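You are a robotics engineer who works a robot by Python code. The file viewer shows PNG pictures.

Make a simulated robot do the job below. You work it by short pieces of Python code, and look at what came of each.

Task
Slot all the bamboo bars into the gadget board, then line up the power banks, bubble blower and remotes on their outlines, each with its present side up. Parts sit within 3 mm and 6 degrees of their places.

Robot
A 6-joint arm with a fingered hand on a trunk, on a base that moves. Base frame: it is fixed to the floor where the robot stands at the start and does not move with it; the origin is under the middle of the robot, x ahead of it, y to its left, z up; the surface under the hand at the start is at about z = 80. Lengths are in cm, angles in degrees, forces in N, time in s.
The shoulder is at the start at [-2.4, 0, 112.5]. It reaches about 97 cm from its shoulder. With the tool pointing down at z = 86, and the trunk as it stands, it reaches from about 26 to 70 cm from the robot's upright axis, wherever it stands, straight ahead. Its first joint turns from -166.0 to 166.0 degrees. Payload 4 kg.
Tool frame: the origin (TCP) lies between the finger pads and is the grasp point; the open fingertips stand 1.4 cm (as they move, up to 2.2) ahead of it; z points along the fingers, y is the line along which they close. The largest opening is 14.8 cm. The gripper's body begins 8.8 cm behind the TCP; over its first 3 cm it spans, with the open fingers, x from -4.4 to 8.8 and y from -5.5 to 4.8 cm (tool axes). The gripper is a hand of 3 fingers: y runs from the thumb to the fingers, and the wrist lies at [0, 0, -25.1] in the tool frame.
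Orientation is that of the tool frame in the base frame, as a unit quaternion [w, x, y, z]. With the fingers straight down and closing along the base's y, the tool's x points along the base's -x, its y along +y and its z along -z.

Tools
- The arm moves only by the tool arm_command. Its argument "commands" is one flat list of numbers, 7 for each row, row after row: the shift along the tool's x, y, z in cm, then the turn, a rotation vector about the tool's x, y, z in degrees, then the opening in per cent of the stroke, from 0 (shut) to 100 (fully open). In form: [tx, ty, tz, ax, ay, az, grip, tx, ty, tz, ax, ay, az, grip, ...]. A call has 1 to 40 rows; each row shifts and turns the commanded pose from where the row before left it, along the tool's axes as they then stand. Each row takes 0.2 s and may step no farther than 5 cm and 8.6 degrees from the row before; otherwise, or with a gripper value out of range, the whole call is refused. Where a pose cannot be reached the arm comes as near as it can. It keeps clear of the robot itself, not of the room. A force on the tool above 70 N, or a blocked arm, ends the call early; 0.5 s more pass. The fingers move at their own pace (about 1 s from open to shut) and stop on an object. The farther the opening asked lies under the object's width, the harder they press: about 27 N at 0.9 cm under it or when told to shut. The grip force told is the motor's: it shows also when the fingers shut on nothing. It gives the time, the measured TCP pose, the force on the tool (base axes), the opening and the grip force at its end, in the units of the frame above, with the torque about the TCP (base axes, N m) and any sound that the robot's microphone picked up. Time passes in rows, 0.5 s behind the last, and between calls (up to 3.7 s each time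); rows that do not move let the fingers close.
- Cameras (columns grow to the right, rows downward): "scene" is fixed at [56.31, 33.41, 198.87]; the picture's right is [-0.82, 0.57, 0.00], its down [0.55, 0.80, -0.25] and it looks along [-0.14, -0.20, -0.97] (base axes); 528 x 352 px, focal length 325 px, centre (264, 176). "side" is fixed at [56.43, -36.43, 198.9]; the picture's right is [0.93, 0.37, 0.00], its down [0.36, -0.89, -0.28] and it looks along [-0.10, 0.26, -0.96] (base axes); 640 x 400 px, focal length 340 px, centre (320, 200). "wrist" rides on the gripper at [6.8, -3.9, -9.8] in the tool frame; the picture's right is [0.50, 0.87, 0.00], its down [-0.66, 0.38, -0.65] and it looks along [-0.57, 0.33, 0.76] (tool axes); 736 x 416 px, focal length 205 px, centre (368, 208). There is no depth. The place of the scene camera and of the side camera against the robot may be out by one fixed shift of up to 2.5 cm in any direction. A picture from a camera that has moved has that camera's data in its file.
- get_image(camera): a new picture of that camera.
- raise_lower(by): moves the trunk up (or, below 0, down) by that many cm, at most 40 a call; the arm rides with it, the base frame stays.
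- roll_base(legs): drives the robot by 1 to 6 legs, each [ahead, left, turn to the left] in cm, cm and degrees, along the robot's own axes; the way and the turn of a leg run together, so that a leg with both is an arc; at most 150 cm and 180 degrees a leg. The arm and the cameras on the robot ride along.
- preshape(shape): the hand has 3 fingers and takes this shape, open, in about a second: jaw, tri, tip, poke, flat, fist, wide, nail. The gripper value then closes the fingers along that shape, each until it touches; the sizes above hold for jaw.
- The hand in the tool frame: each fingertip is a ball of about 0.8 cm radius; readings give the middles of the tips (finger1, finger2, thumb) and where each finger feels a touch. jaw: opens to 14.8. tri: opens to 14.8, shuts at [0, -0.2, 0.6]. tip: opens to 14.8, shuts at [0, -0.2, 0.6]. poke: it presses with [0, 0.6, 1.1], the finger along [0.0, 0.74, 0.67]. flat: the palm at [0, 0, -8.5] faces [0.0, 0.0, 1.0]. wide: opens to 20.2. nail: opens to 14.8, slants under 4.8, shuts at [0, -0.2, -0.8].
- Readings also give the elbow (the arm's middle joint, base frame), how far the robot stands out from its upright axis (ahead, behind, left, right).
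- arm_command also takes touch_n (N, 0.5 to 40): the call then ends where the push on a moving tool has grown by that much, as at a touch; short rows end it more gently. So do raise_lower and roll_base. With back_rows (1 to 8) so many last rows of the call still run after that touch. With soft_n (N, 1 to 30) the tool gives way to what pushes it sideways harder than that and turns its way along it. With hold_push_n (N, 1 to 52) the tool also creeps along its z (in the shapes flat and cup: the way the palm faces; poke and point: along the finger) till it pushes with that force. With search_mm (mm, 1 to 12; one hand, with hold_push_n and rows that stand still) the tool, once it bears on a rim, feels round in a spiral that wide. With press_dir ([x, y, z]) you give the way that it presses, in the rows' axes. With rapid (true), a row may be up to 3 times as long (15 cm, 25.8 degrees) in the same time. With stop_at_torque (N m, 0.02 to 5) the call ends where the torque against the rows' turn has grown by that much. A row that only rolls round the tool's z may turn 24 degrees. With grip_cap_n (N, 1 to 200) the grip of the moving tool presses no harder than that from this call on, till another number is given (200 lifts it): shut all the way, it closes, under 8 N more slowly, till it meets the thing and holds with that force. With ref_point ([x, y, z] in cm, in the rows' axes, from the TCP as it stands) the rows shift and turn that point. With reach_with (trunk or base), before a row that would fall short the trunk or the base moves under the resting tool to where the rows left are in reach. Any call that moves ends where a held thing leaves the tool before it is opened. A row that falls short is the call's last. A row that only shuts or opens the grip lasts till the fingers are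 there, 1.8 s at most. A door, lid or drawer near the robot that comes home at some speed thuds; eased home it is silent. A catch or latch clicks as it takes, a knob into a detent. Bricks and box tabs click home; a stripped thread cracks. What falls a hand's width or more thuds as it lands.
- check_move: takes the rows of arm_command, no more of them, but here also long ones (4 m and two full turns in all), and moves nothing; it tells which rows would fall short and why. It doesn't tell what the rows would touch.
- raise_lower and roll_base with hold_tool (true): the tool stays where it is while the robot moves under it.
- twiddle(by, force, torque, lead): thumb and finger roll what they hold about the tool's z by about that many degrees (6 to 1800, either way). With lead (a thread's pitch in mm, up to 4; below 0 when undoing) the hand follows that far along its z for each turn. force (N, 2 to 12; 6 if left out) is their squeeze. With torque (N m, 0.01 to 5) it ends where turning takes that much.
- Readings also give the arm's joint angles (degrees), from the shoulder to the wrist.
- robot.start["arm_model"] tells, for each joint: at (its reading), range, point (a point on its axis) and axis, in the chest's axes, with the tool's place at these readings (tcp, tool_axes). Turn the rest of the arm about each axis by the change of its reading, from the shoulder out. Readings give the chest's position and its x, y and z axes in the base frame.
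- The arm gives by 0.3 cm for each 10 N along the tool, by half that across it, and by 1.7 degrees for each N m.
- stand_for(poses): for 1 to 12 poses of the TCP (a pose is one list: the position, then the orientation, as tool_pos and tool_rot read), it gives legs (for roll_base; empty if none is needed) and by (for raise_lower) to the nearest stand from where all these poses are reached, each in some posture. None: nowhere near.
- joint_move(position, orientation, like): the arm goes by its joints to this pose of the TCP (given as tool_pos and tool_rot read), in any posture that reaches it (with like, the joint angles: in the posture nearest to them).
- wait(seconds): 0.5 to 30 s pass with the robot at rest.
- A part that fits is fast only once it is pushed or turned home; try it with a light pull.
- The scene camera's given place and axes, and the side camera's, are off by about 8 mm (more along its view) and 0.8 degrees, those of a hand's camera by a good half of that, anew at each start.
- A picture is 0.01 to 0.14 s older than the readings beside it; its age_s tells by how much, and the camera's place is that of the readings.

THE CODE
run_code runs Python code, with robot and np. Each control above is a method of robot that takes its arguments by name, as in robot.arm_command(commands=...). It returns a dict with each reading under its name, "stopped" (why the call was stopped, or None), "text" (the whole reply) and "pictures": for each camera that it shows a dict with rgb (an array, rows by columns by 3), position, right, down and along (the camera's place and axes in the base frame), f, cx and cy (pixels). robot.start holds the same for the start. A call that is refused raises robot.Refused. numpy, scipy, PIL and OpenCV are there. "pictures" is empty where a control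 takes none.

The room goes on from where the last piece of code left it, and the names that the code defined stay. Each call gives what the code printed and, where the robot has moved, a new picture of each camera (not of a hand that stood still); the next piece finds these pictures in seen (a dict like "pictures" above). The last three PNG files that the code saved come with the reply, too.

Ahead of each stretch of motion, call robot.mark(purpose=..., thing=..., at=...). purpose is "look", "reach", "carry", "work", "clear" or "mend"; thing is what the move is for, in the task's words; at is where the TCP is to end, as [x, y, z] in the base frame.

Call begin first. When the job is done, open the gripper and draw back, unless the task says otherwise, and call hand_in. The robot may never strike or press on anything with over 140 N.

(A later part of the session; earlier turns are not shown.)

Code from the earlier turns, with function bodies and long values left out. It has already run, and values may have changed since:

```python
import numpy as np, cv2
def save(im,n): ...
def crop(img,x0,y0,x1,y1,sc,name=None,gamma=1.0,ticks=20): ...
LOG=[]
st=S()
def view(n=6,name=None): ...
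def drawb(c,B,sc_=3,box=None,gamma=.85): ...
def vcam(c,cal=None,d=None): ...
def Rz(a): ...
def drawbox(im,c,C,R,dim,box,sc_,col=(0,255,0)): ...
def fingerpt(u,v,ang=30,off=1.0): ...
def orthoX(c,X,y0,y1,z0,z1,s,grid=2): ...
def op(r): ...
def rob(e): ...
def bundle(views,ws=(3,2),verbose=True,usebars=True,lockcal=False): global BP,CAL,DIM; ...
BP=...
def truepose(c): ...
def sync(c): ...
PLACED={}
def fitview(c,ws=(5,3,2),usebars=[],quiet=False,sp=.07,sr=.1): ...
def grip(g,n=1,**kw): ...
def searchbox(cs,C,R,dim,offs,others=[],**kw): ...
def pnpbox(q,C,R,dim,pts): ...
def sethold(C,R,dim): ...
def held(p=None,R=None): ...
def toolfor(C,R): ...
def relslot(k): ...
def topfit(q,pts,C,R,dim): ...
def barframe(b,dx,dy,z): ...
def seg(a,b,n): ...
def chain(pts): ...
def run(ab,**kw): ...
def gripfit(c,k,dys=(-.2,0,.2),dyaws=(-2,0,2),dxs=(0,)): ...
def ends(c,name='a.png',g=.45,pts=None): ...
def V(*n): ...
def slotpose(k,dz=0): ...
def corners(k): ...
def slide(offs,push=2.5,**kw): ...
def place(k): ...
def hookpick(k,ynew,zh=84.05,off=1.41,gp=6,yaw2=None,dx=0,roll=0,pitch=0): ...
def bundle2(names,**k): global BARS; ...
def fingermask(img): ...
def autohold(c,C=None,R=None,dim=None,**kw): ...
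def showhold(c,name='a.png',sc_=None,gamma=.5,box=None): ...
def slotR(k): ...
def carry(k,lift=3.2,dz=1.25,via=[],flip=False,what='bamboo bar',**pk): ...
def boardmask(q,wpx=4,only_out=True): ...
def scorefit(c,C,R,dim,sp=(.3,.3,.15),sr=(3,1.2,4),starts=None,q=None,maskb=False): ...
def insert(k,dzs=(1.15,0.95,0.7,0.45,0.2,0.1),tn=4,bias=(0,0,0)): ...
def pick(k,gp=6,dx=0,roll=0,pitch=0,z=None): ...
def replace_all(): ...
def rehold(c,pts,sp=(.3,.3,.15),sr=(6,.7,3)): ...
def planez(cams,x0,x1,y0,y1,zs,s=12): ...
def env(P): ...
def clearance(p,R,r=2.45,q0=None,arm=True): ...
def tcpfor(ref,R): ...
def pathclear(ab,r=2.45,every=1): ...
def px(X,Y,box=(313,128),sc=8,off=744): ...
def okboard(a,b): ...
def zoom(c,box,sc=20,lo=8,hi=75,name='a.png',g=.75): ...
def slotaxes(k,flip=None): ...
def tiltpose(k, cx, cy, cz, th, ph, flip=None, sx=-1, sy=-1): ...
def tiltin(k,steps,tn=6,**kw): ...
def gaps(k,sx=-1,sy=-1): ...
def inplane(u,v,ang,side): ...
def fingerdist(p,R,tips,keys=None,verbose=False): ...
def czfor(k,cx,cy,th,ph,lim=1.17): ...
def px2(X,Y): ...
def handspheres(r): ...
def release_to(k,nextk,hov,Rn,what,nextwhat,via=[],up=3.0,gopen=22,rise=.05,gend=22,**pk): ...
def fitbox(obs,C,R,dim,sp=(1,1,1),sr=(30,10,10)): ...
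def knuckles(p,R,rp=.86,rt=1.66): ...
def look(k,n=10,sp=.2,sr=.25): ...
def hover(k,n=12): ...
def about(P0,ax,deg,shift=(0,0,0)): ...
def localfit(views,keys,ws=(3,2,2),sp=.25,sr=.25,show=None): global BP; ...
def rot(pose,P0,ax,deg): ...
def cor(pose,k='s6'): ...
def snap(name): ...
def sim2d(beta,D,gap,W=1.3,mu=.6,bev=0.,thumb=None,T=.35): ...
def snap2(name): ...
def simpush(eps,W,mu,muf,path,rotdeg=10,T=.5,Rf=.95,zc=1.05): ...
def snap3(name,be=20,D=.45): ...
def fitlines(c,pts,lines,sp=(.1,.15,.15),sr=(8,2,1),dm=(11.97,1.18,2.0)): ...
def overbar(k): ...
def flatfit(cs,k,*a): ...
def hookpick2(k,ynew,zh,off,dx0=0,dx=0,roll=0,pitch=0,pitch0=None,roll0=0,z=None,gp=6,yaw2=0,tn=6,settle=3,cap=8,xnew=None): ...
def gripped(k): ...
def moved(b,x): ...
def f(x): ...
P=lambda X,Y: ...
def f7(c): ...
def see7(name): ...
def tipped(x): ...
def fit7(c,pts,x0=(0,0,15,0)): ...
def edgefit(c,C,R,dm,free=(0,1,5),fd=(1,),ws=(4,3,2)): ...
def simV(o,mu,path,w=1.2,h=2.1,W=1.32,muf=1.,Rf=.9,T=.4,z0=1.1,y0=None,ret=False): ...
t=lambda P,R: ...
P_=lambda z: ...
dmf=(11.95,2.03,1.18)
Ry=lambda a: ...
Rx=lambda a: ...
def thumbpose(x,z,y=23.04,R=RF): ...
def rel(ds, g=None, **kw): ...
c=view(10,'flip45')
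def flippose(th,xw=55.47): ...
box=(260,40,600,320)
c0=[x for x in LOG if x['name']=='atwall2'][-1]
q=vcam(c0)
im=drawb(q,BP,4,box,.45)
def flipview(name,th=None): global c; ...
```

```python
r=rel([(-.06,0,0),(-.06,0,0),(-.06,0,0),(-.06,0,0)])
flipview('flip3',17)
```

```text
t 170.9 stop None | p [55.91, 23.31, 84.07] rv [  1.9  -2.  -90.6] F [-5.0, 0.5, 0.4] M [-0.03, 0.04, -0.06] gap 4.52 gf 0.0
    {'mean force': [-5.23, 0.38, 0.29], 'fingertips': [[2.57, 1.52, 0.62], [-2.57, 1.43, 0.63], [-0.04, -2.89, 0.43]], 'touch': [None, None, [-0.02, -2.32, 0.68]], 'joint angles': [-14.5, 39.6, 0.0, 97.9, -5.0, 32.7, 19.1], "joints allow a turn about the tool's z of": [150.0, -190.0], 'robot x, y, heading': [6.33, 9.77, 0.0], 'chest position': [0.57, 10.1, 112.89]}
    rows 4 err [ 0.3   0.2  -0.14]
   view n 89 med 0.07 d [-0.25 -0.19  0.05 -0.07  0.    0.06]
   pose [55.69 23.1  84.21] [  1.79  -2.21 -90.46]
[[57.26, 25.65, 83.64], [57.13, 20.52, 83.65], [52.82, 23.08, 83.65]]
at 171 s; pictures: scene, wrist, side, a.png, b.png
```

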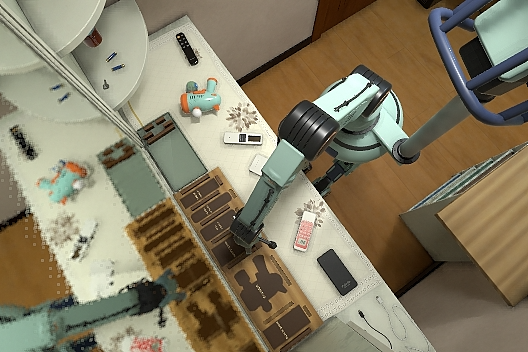

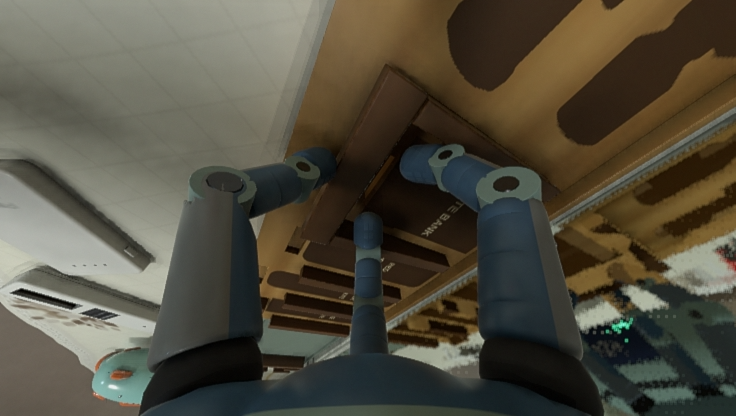

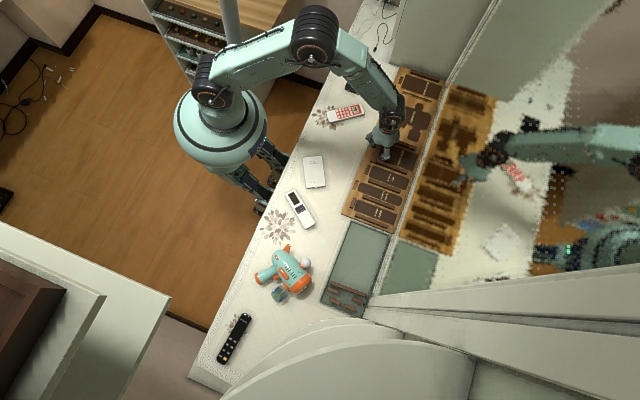

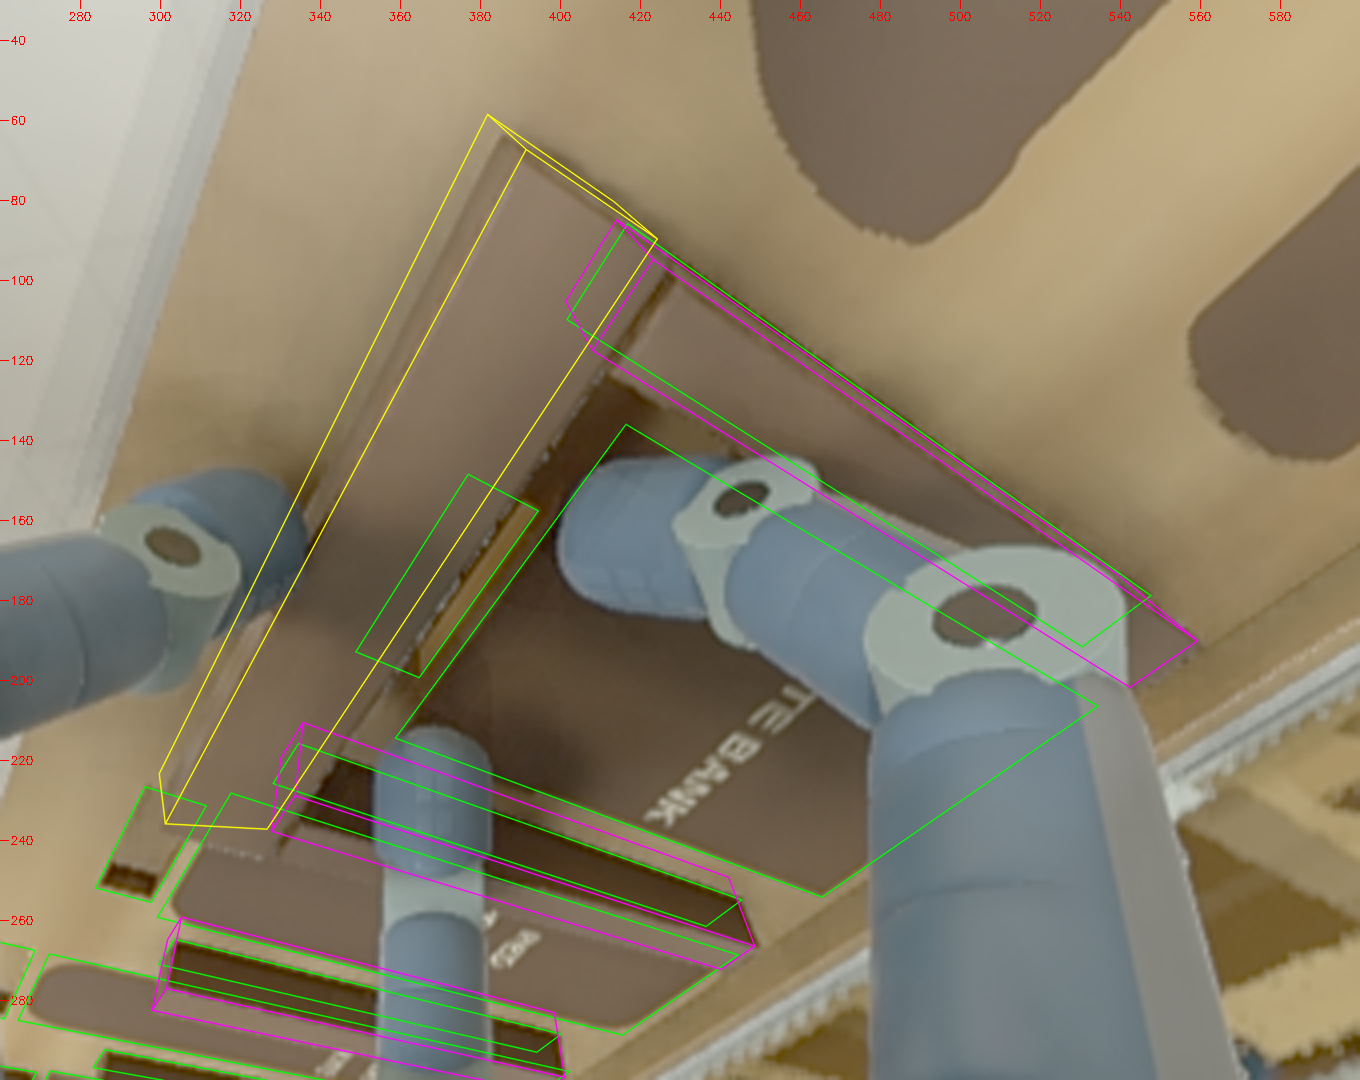

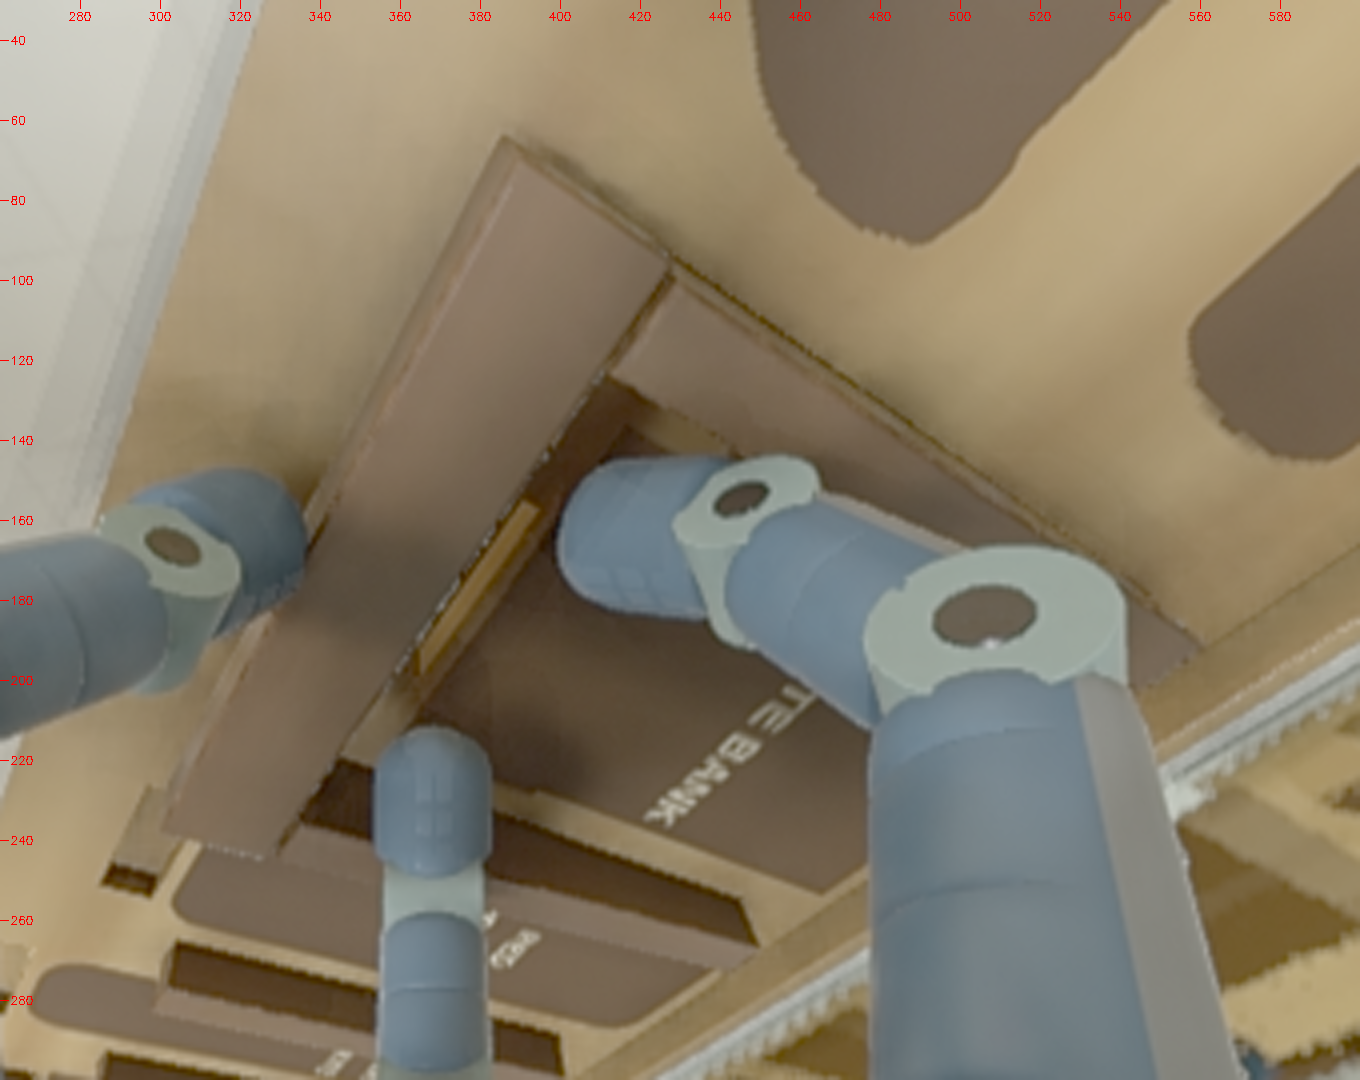

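```python
r=rel([(-.06,0,0),(-.13,0,0),(-.13,0,0),(-.13,0,0),(-.13,0,0)])
flipview('flip4',17)
```

```text
t 172.2 stop None | p [55.79, 23.32, 84.13] rv [  2.   -2.2 -90.6] F [-4.3, 0.5, 0.4] M [0.03, 0.05, -0.01] gap 4.3 gf 0.0
    {'mean force': [-3.72, 0.11, 0.12], 'fingertips': [[2.57, 1.52, 0.62], [-2.57, 1.43, 0.63], [0.07, -2.89, 0.55]], 'touch': [None, None, [0.04, -2.28, 0.59]], 'joint angles': [-14.6, 39.6, 0.0, 98.2, -5.1, 32.4, 19.3], "joints allow a turn about the tool's z of": [150.0, -190.0], 'robot x, y, heading': [6.33, 9.77, 0.0], 'chest position': [0.58, 10.1, 112.89]}
    rows 5 err [ 0.23  0.22 -0.08]
   view n 89 med 0.08 d [-0.16 -0.14  0.02 -0.11  0.04  0.05]
   pose [55.6  23.15 84.16] [  1.85  -2.26 -90.44]
[[57.17, 25.71, 83.6], [57.04, 20.57, 83.6], [52.74, 23.24, 83.48]]
at 172 s; pictures: scene, wrist, side, a.png, b.png
```

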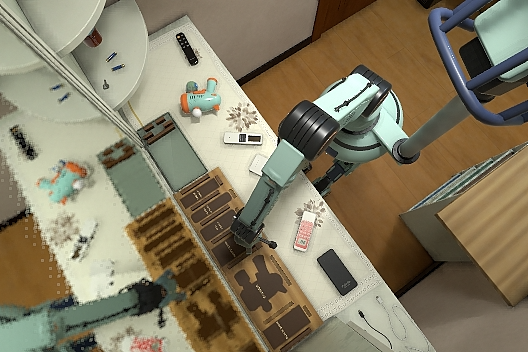

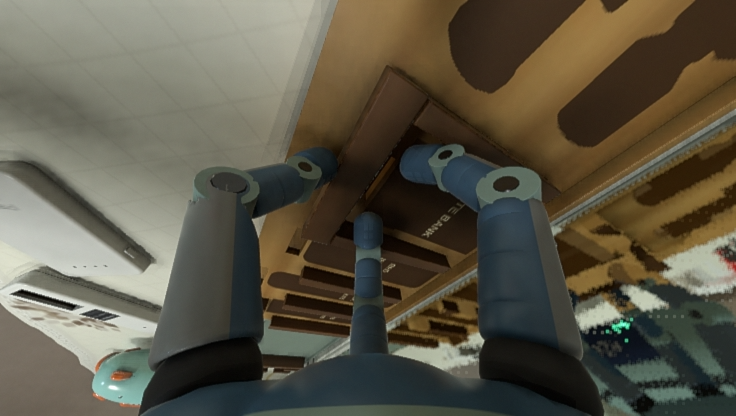

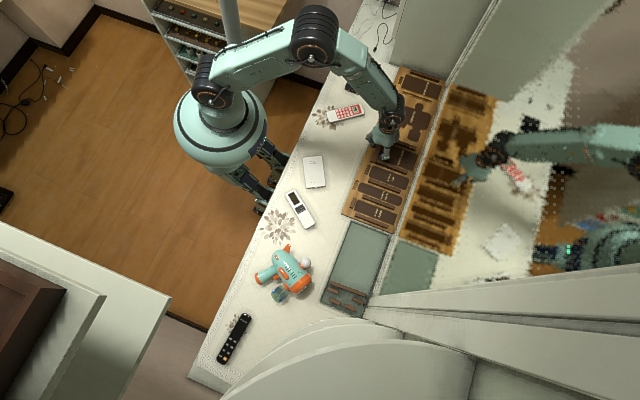

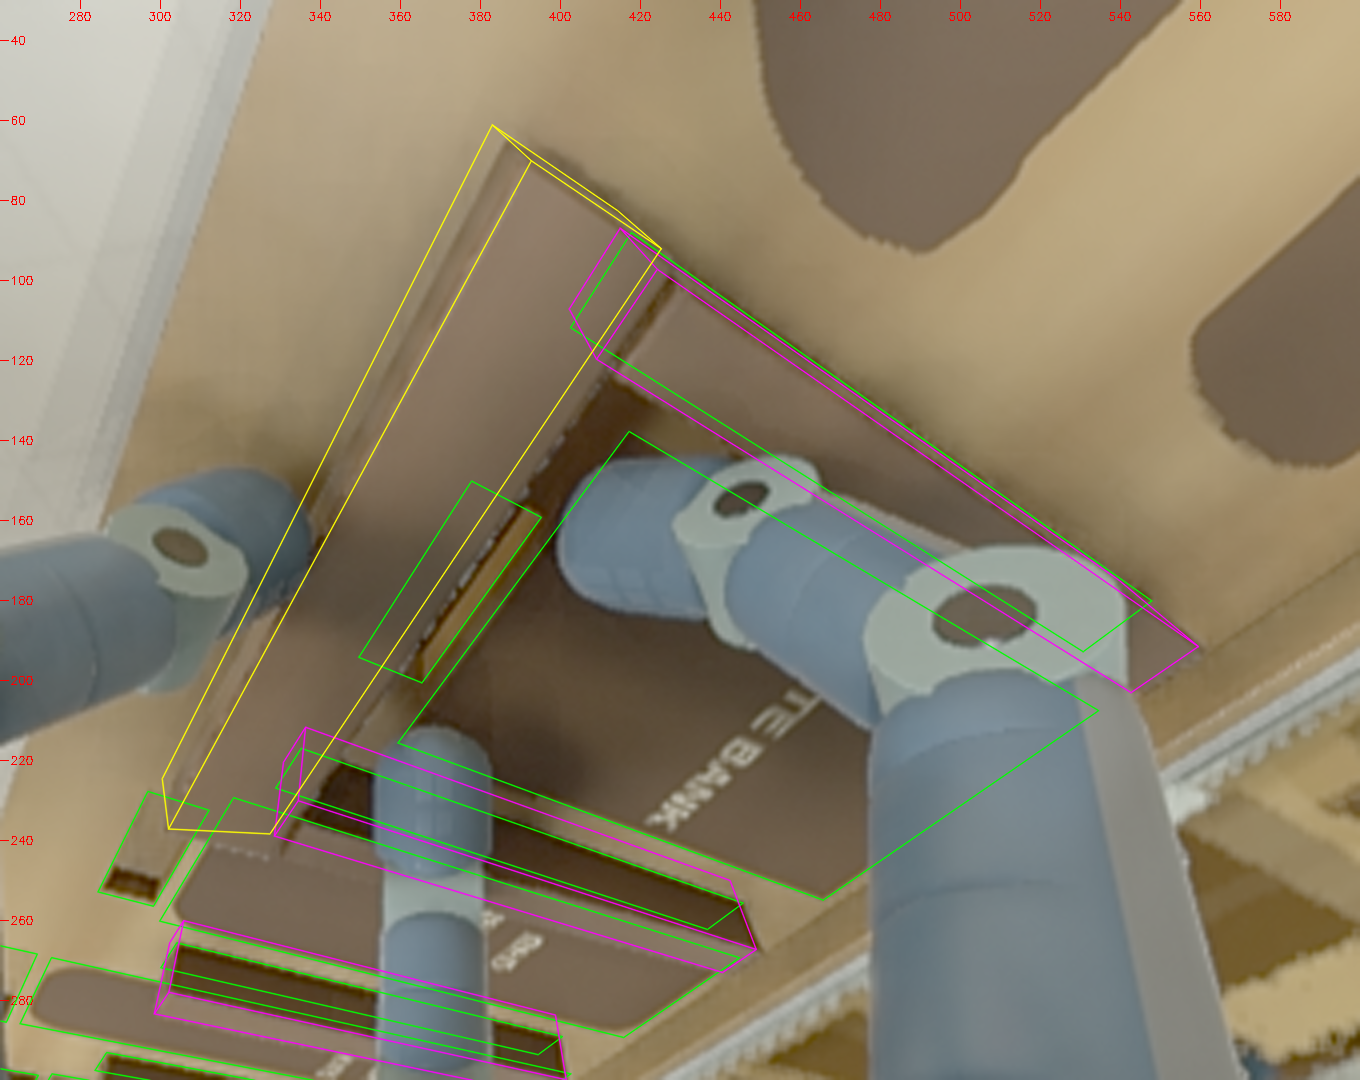

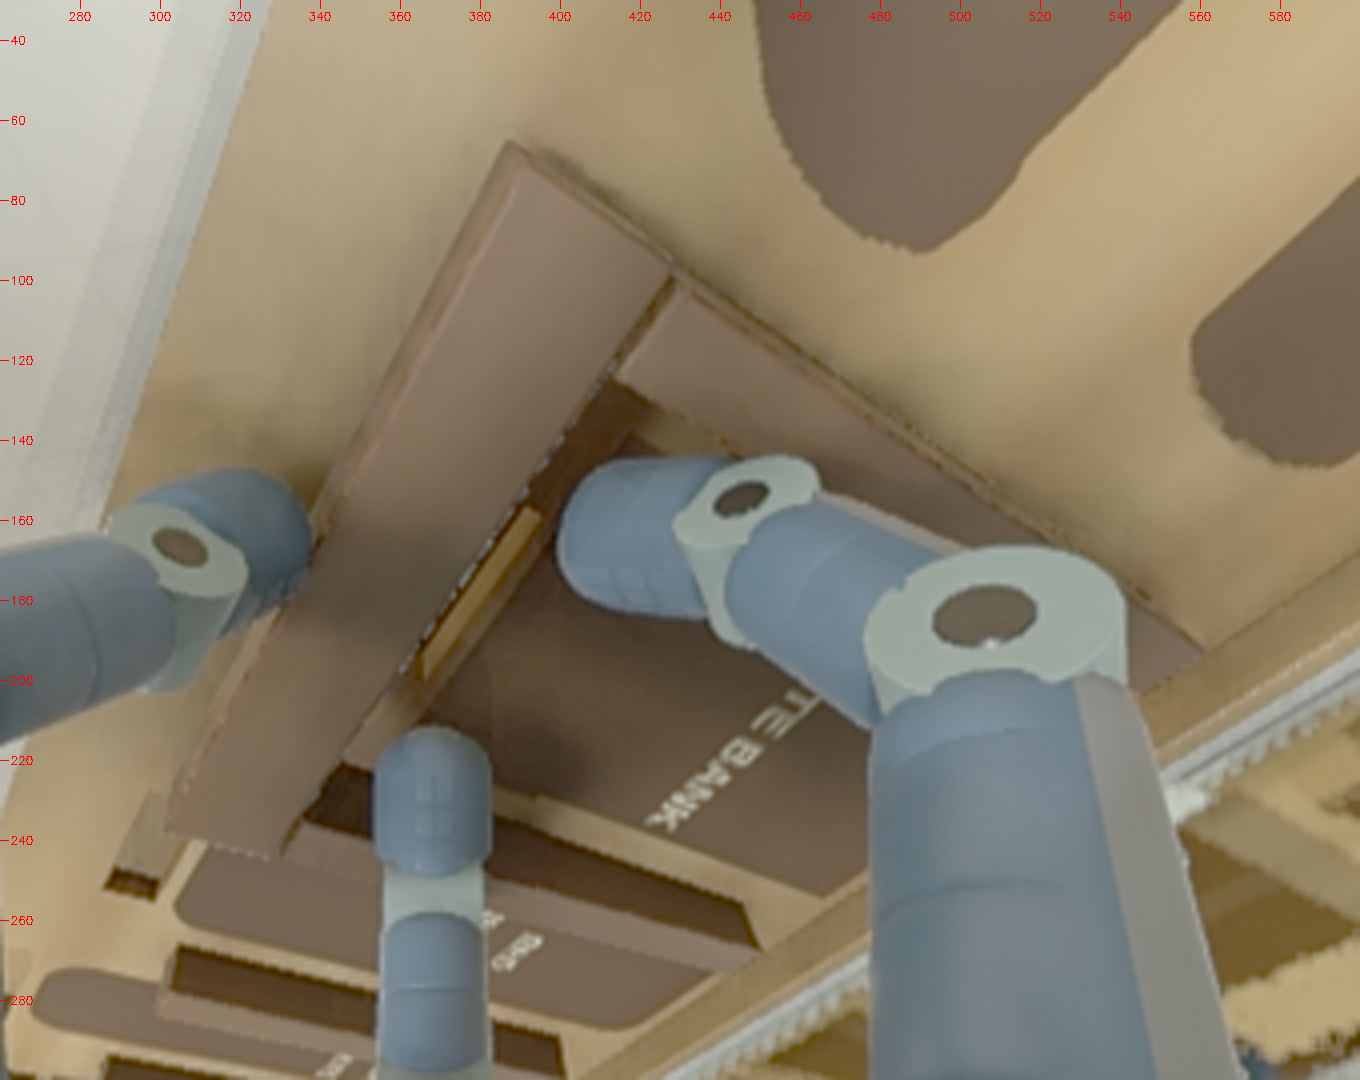

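```python
r=rel([(-.08,0,0),(-.17,0,0),(-.17,0,0),(-.17,0,0),(-.17,0,0)])
flipview('flip5',17)
```

```text
t 173.7 stop None | p [55.81, 23.32, 84.3] rv [  2.2  -2.4 -90.6] F [-2.3, -0.4, 0.3] M [0.03, 0.03, -0.01] gap 4.36 gf 0.1
    {'mean force': [-1.52, 0.14, -0.09], 'fingertips': [[2.57, 1.52, 0.62], [-2.57, 1.43, 0.63], [0.07, -2.89, 0.55]], 'touch': [None, None, [-0.05, -2.18, 0.8]], 'joint angles': [-14.7, 39.3, 0.0, 98.6, -5.2, 32.1, 19.4], "joints allow a turn about the tool's z of": [150.0, -190.0], 'robot x, y, heading': [6.33, 9.77, 0.0], 'chest position': [0.6, 10.1, 112.92]}
    rows 5 err [0.38 0.17 0.14]
   view n 89 med 0.06 d [-0.21 -0.17 -0.03 -0.08  0.08  0.11]
   pose [55.5  23.14 84.23] [  2.    -2.39 -90.41]
[[57.07, 25.69, 83.68], [56.94, 20.55, 83.68], [52.65, 23.22, 83.54]]
at 174 s; pictures: scene, wrist, side, a.png, b.png
```

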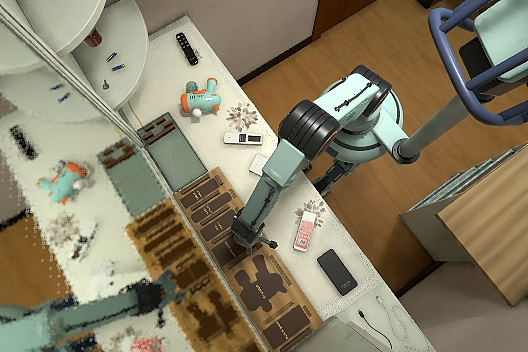

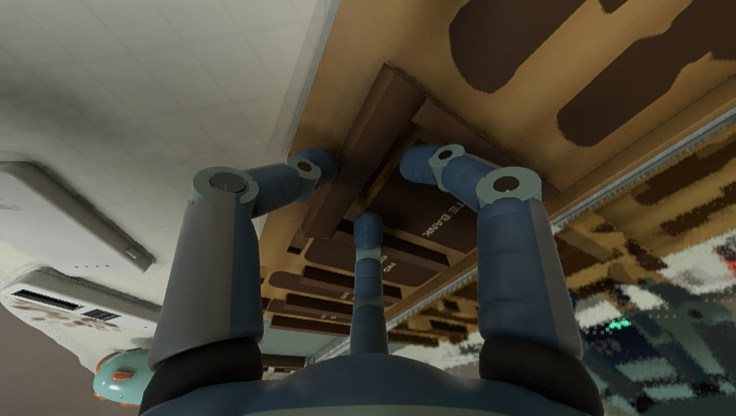

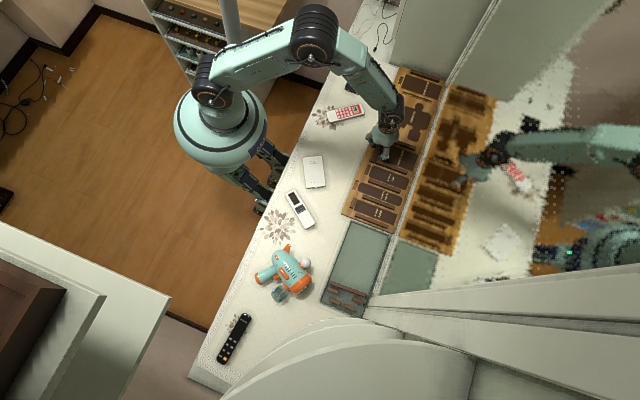

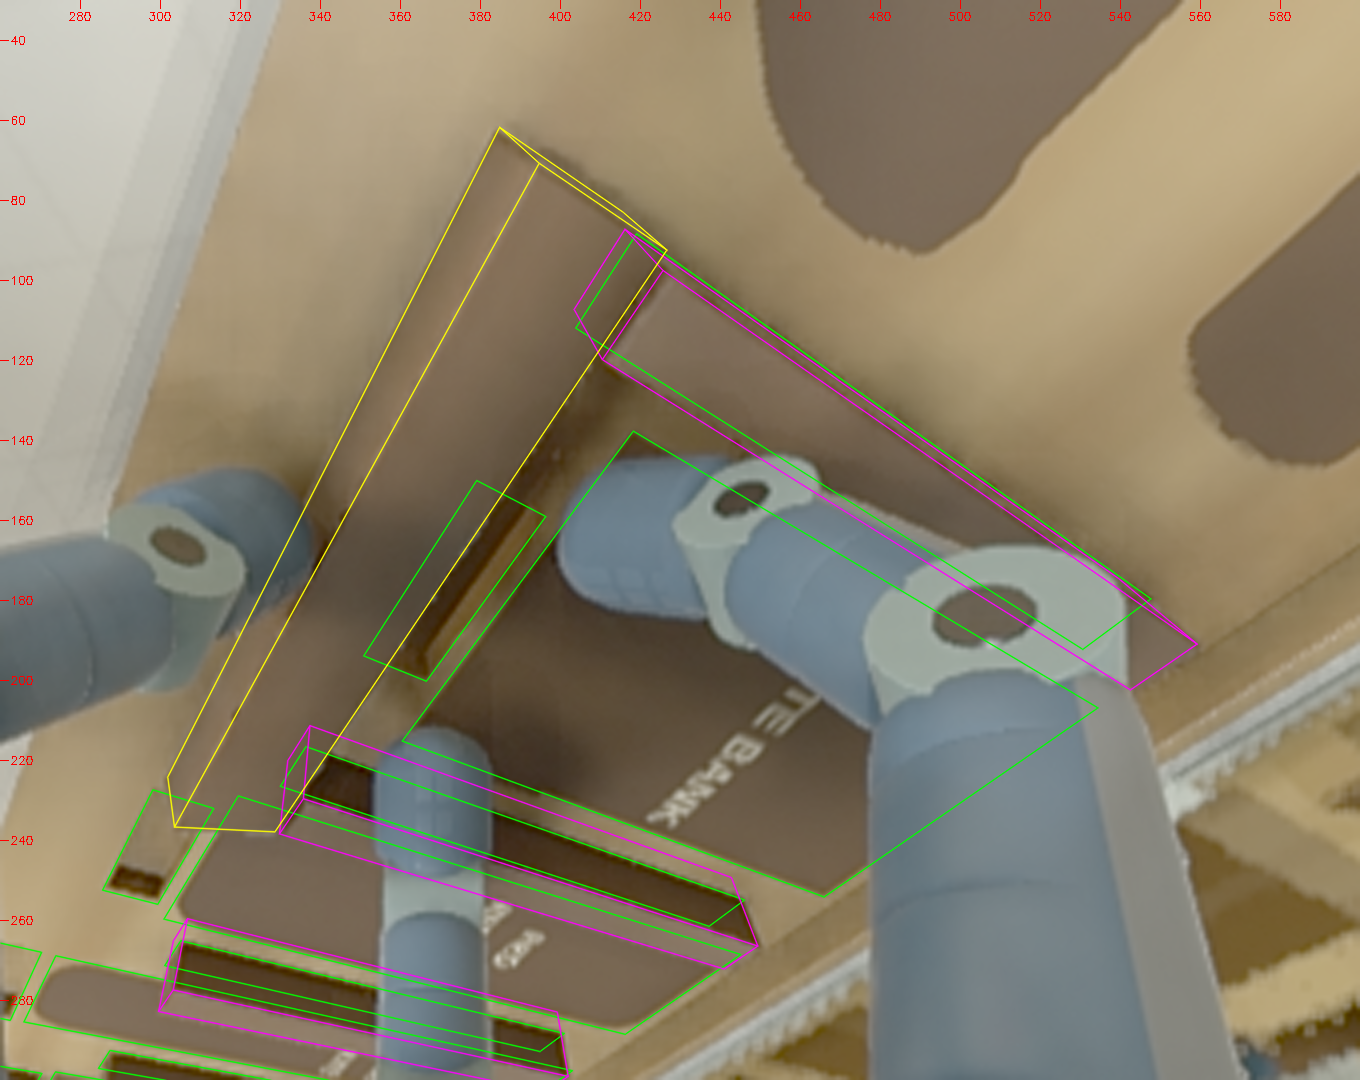

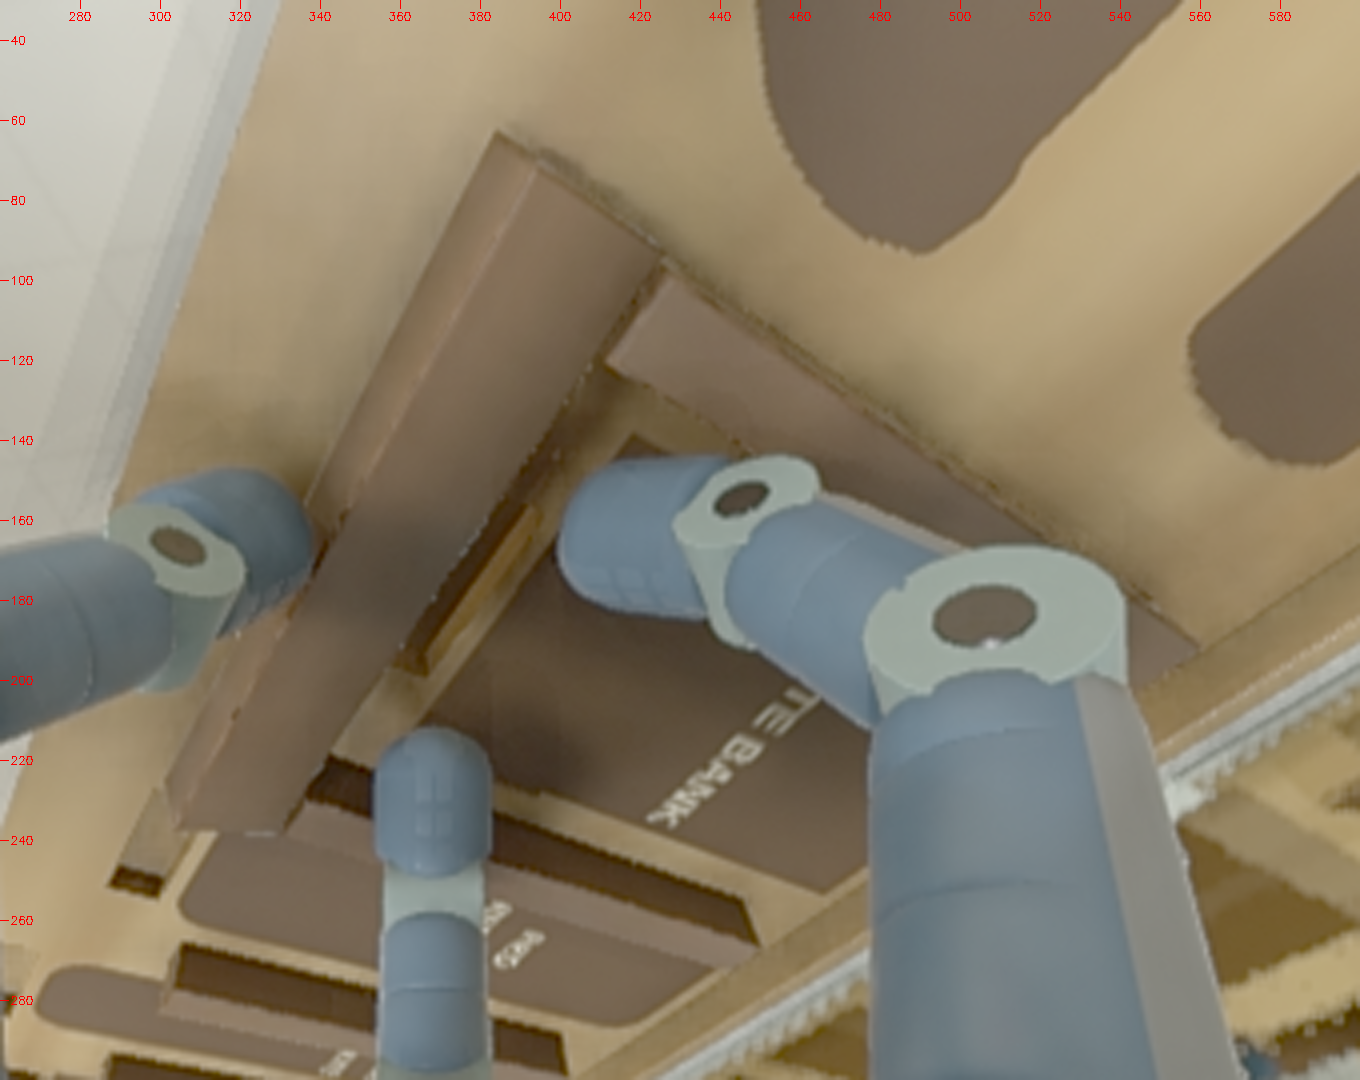

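```python
r=rel([(.05,0,.14),(.1,0,.3),(.15,0,.47),(.22,0,.64),(.3,0,.8),(.3,0,.8),(.3,0,.8)])
flipview('flip6',45)
```

```text
t 175.4 stop None | p [56.15, 23.36, 85.06] rv [  2.2  -2.4 -90.6] F [-0.6, 0.3, 0.5] M [-0.01, 0.0, 0.0] gap 4.51 gf 0.0
    {'mean force': [-0.37, -0.05, 0.12], 'fingertips': [[2.57, 1.52, 0.62], [-2.57, 1.43, 0.63], [0.03, -3.12, 0.58]], 'joint angles': [-14.6, 38.6, 0.0, 98.0, -5.0, 33.3, 19.1], "joints allow a turn about the tool's z of": [150.0, -190.0], 'robot x, y, heading': [6.33, 9.77, 0.0], 'chest position': [0.61, 10.1, 112.92]}
    rows 7 err [0.35 0.22 0.03]
   view n 97 med 0.07 d [-0.29 -0.17  0.03 -0.09  0.12  0.11]
   pose [55.84 23.14 85.04] [  1.98  -2.36 -90.4 ]
[[57.41, 25.7, 84.49], [57.28, 20.56, 84.49], [52.75, 23.19, 84.31]]
at 176 s; pictures: scene, wrist, side, a.png, b.png
```

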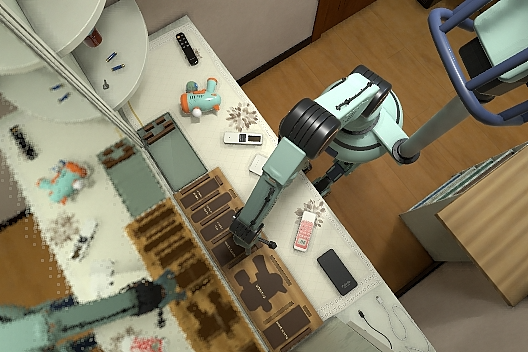

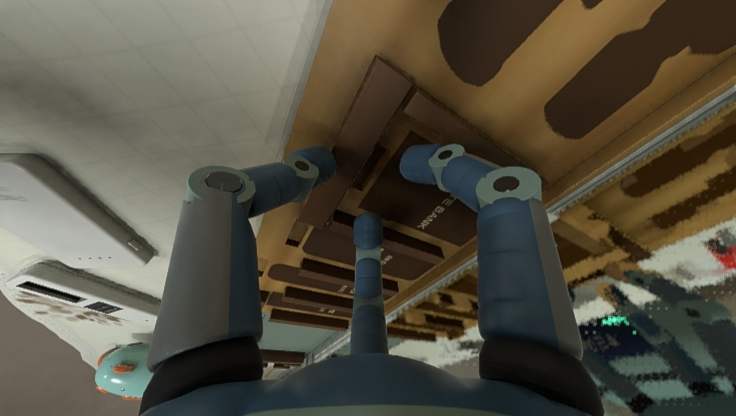

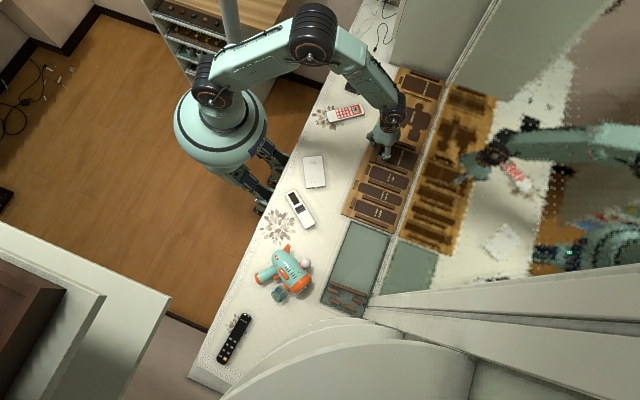

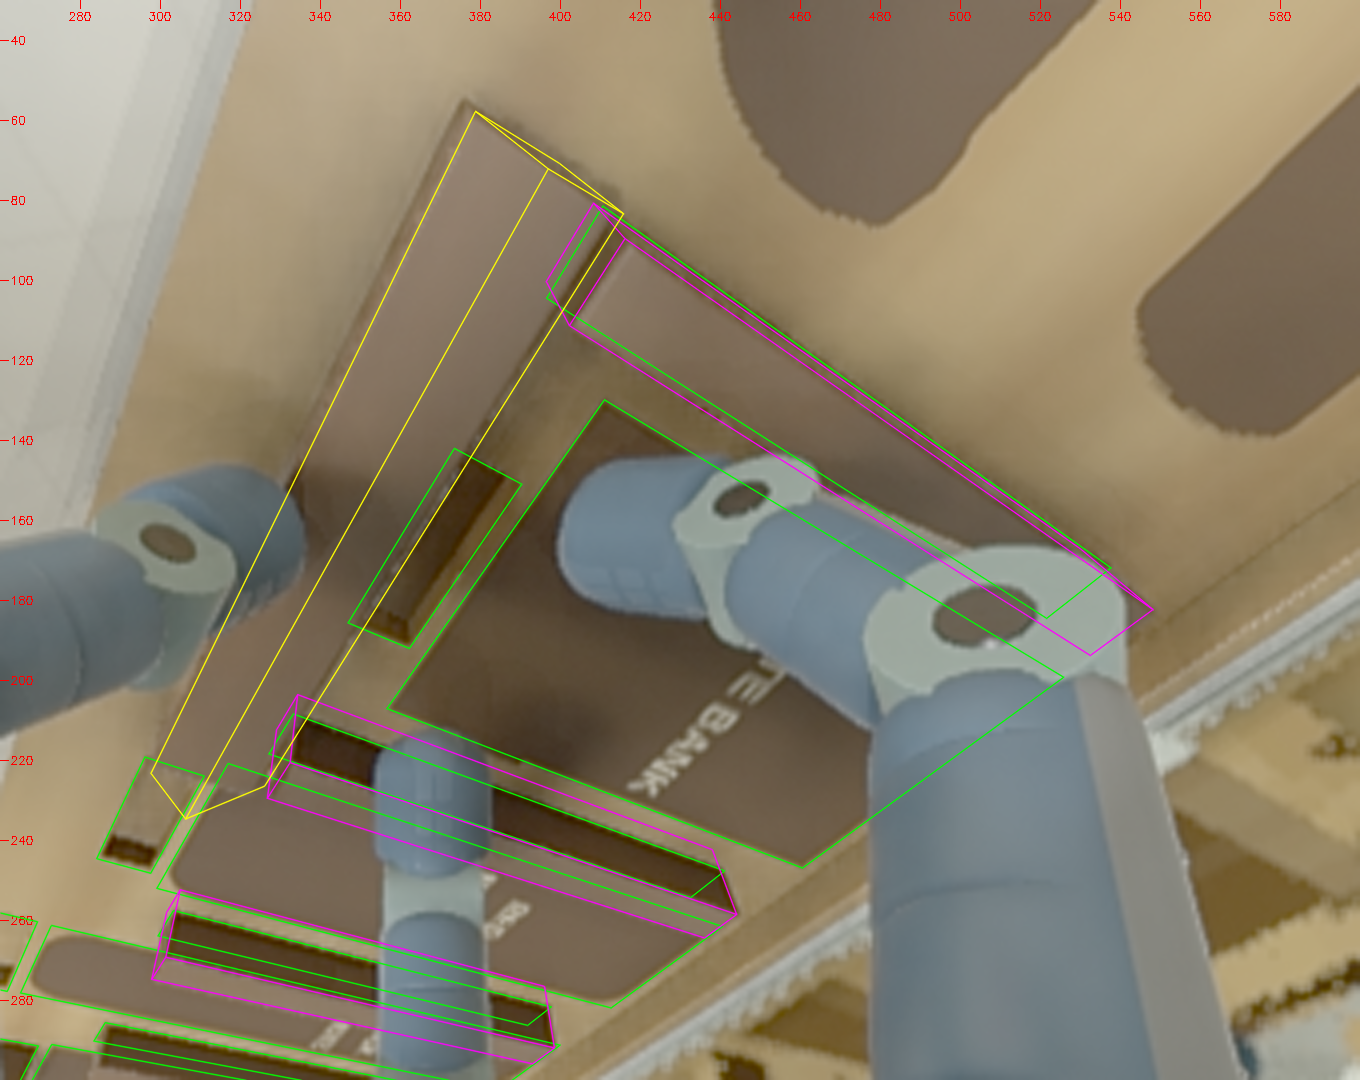

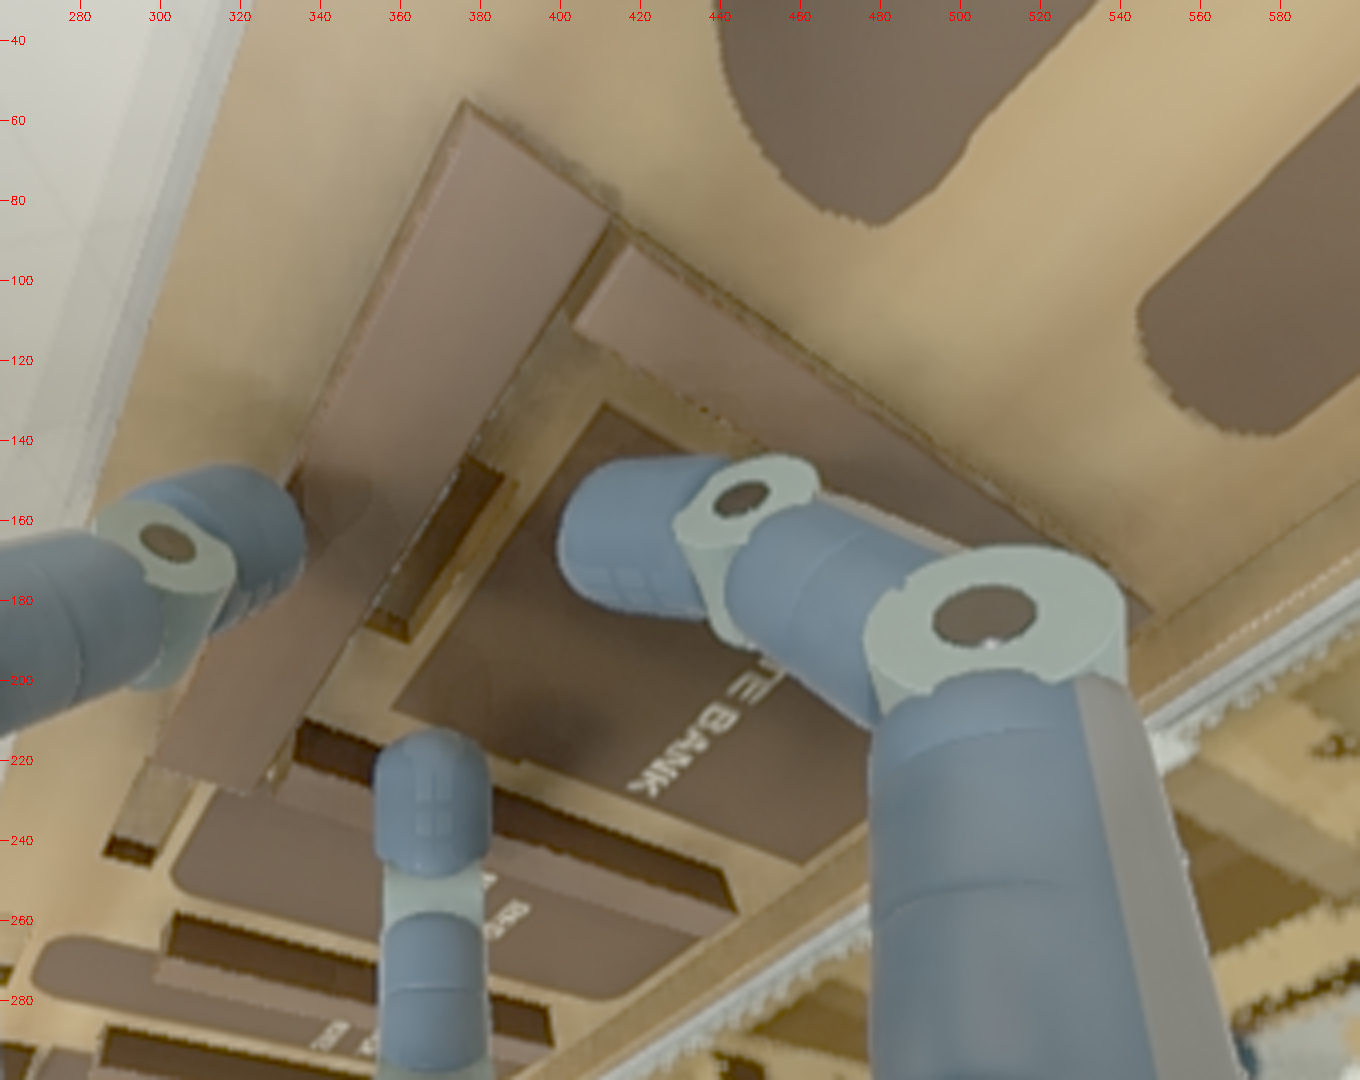

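```python
RF2=st.R.copy();y_=st.p[1]
ab=chain([([55.25,y_,84.7],None,None,1),([55.05,y_,84.1],None,None,1),([55.1,y_,83.72],None,None,1),([55.4,y_,83.7],None,None,2),([56.0,y_,83.7],None,None,7)])
r=run(ab,touch_n=1.5,grip_cap_n=1)
flipview('flip7',0)
```

```text
t 178.4 stop stopped in row 11: the force on the tool changed by as much as was asked; the commanded pose now lies on the row's line, as far along as the tool got | p [55.85, 23.17, 83.71] rv [  2.2  -2.3 -90.5] F [-2.6, 0.4, 0.3] M [-0.01, 0.01, -0.02] gap 4.22 gf 0.1
    {'fingertips': [[2.57, 1.52, 0.62], [-2.57, 1.43, 0.63], [0.02, -2.99, 0.67]], 'touch': [None, None, [0.0, -2.42, 0.67]], 'joint angles': [-14.6, 40.0, 0.0, 98.2, -5.2, 31.9, 19.3], "joints allow a turn about the tool's z of": [150.0, -190.0], 'robot x, y, heading': [6.33, 9.77, 0.0], 'chest position': [0.58, 10.1, 112.92], 'stopped in row 11': "the force on the tool changed by as much as was asked; the commanded pose now lies on the row's line, as far along as the tool got"}
    rows 12 err [-0.15  0.03  0.01]
   view n 89 med 0.07 d [-0.22 -0.07 -0.04 -0.11  0.07  0.02]
   pose [55.64 23.12 83.73] [  1.94  -2.32 -90.4 ]
[[57.2, 25.68, 83.17], [57.08, 20.54, 83.17], [52.68, 23.16, 82.91]]
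at 178 s; pictures: scene, wrist, side, a.png, b.png
```

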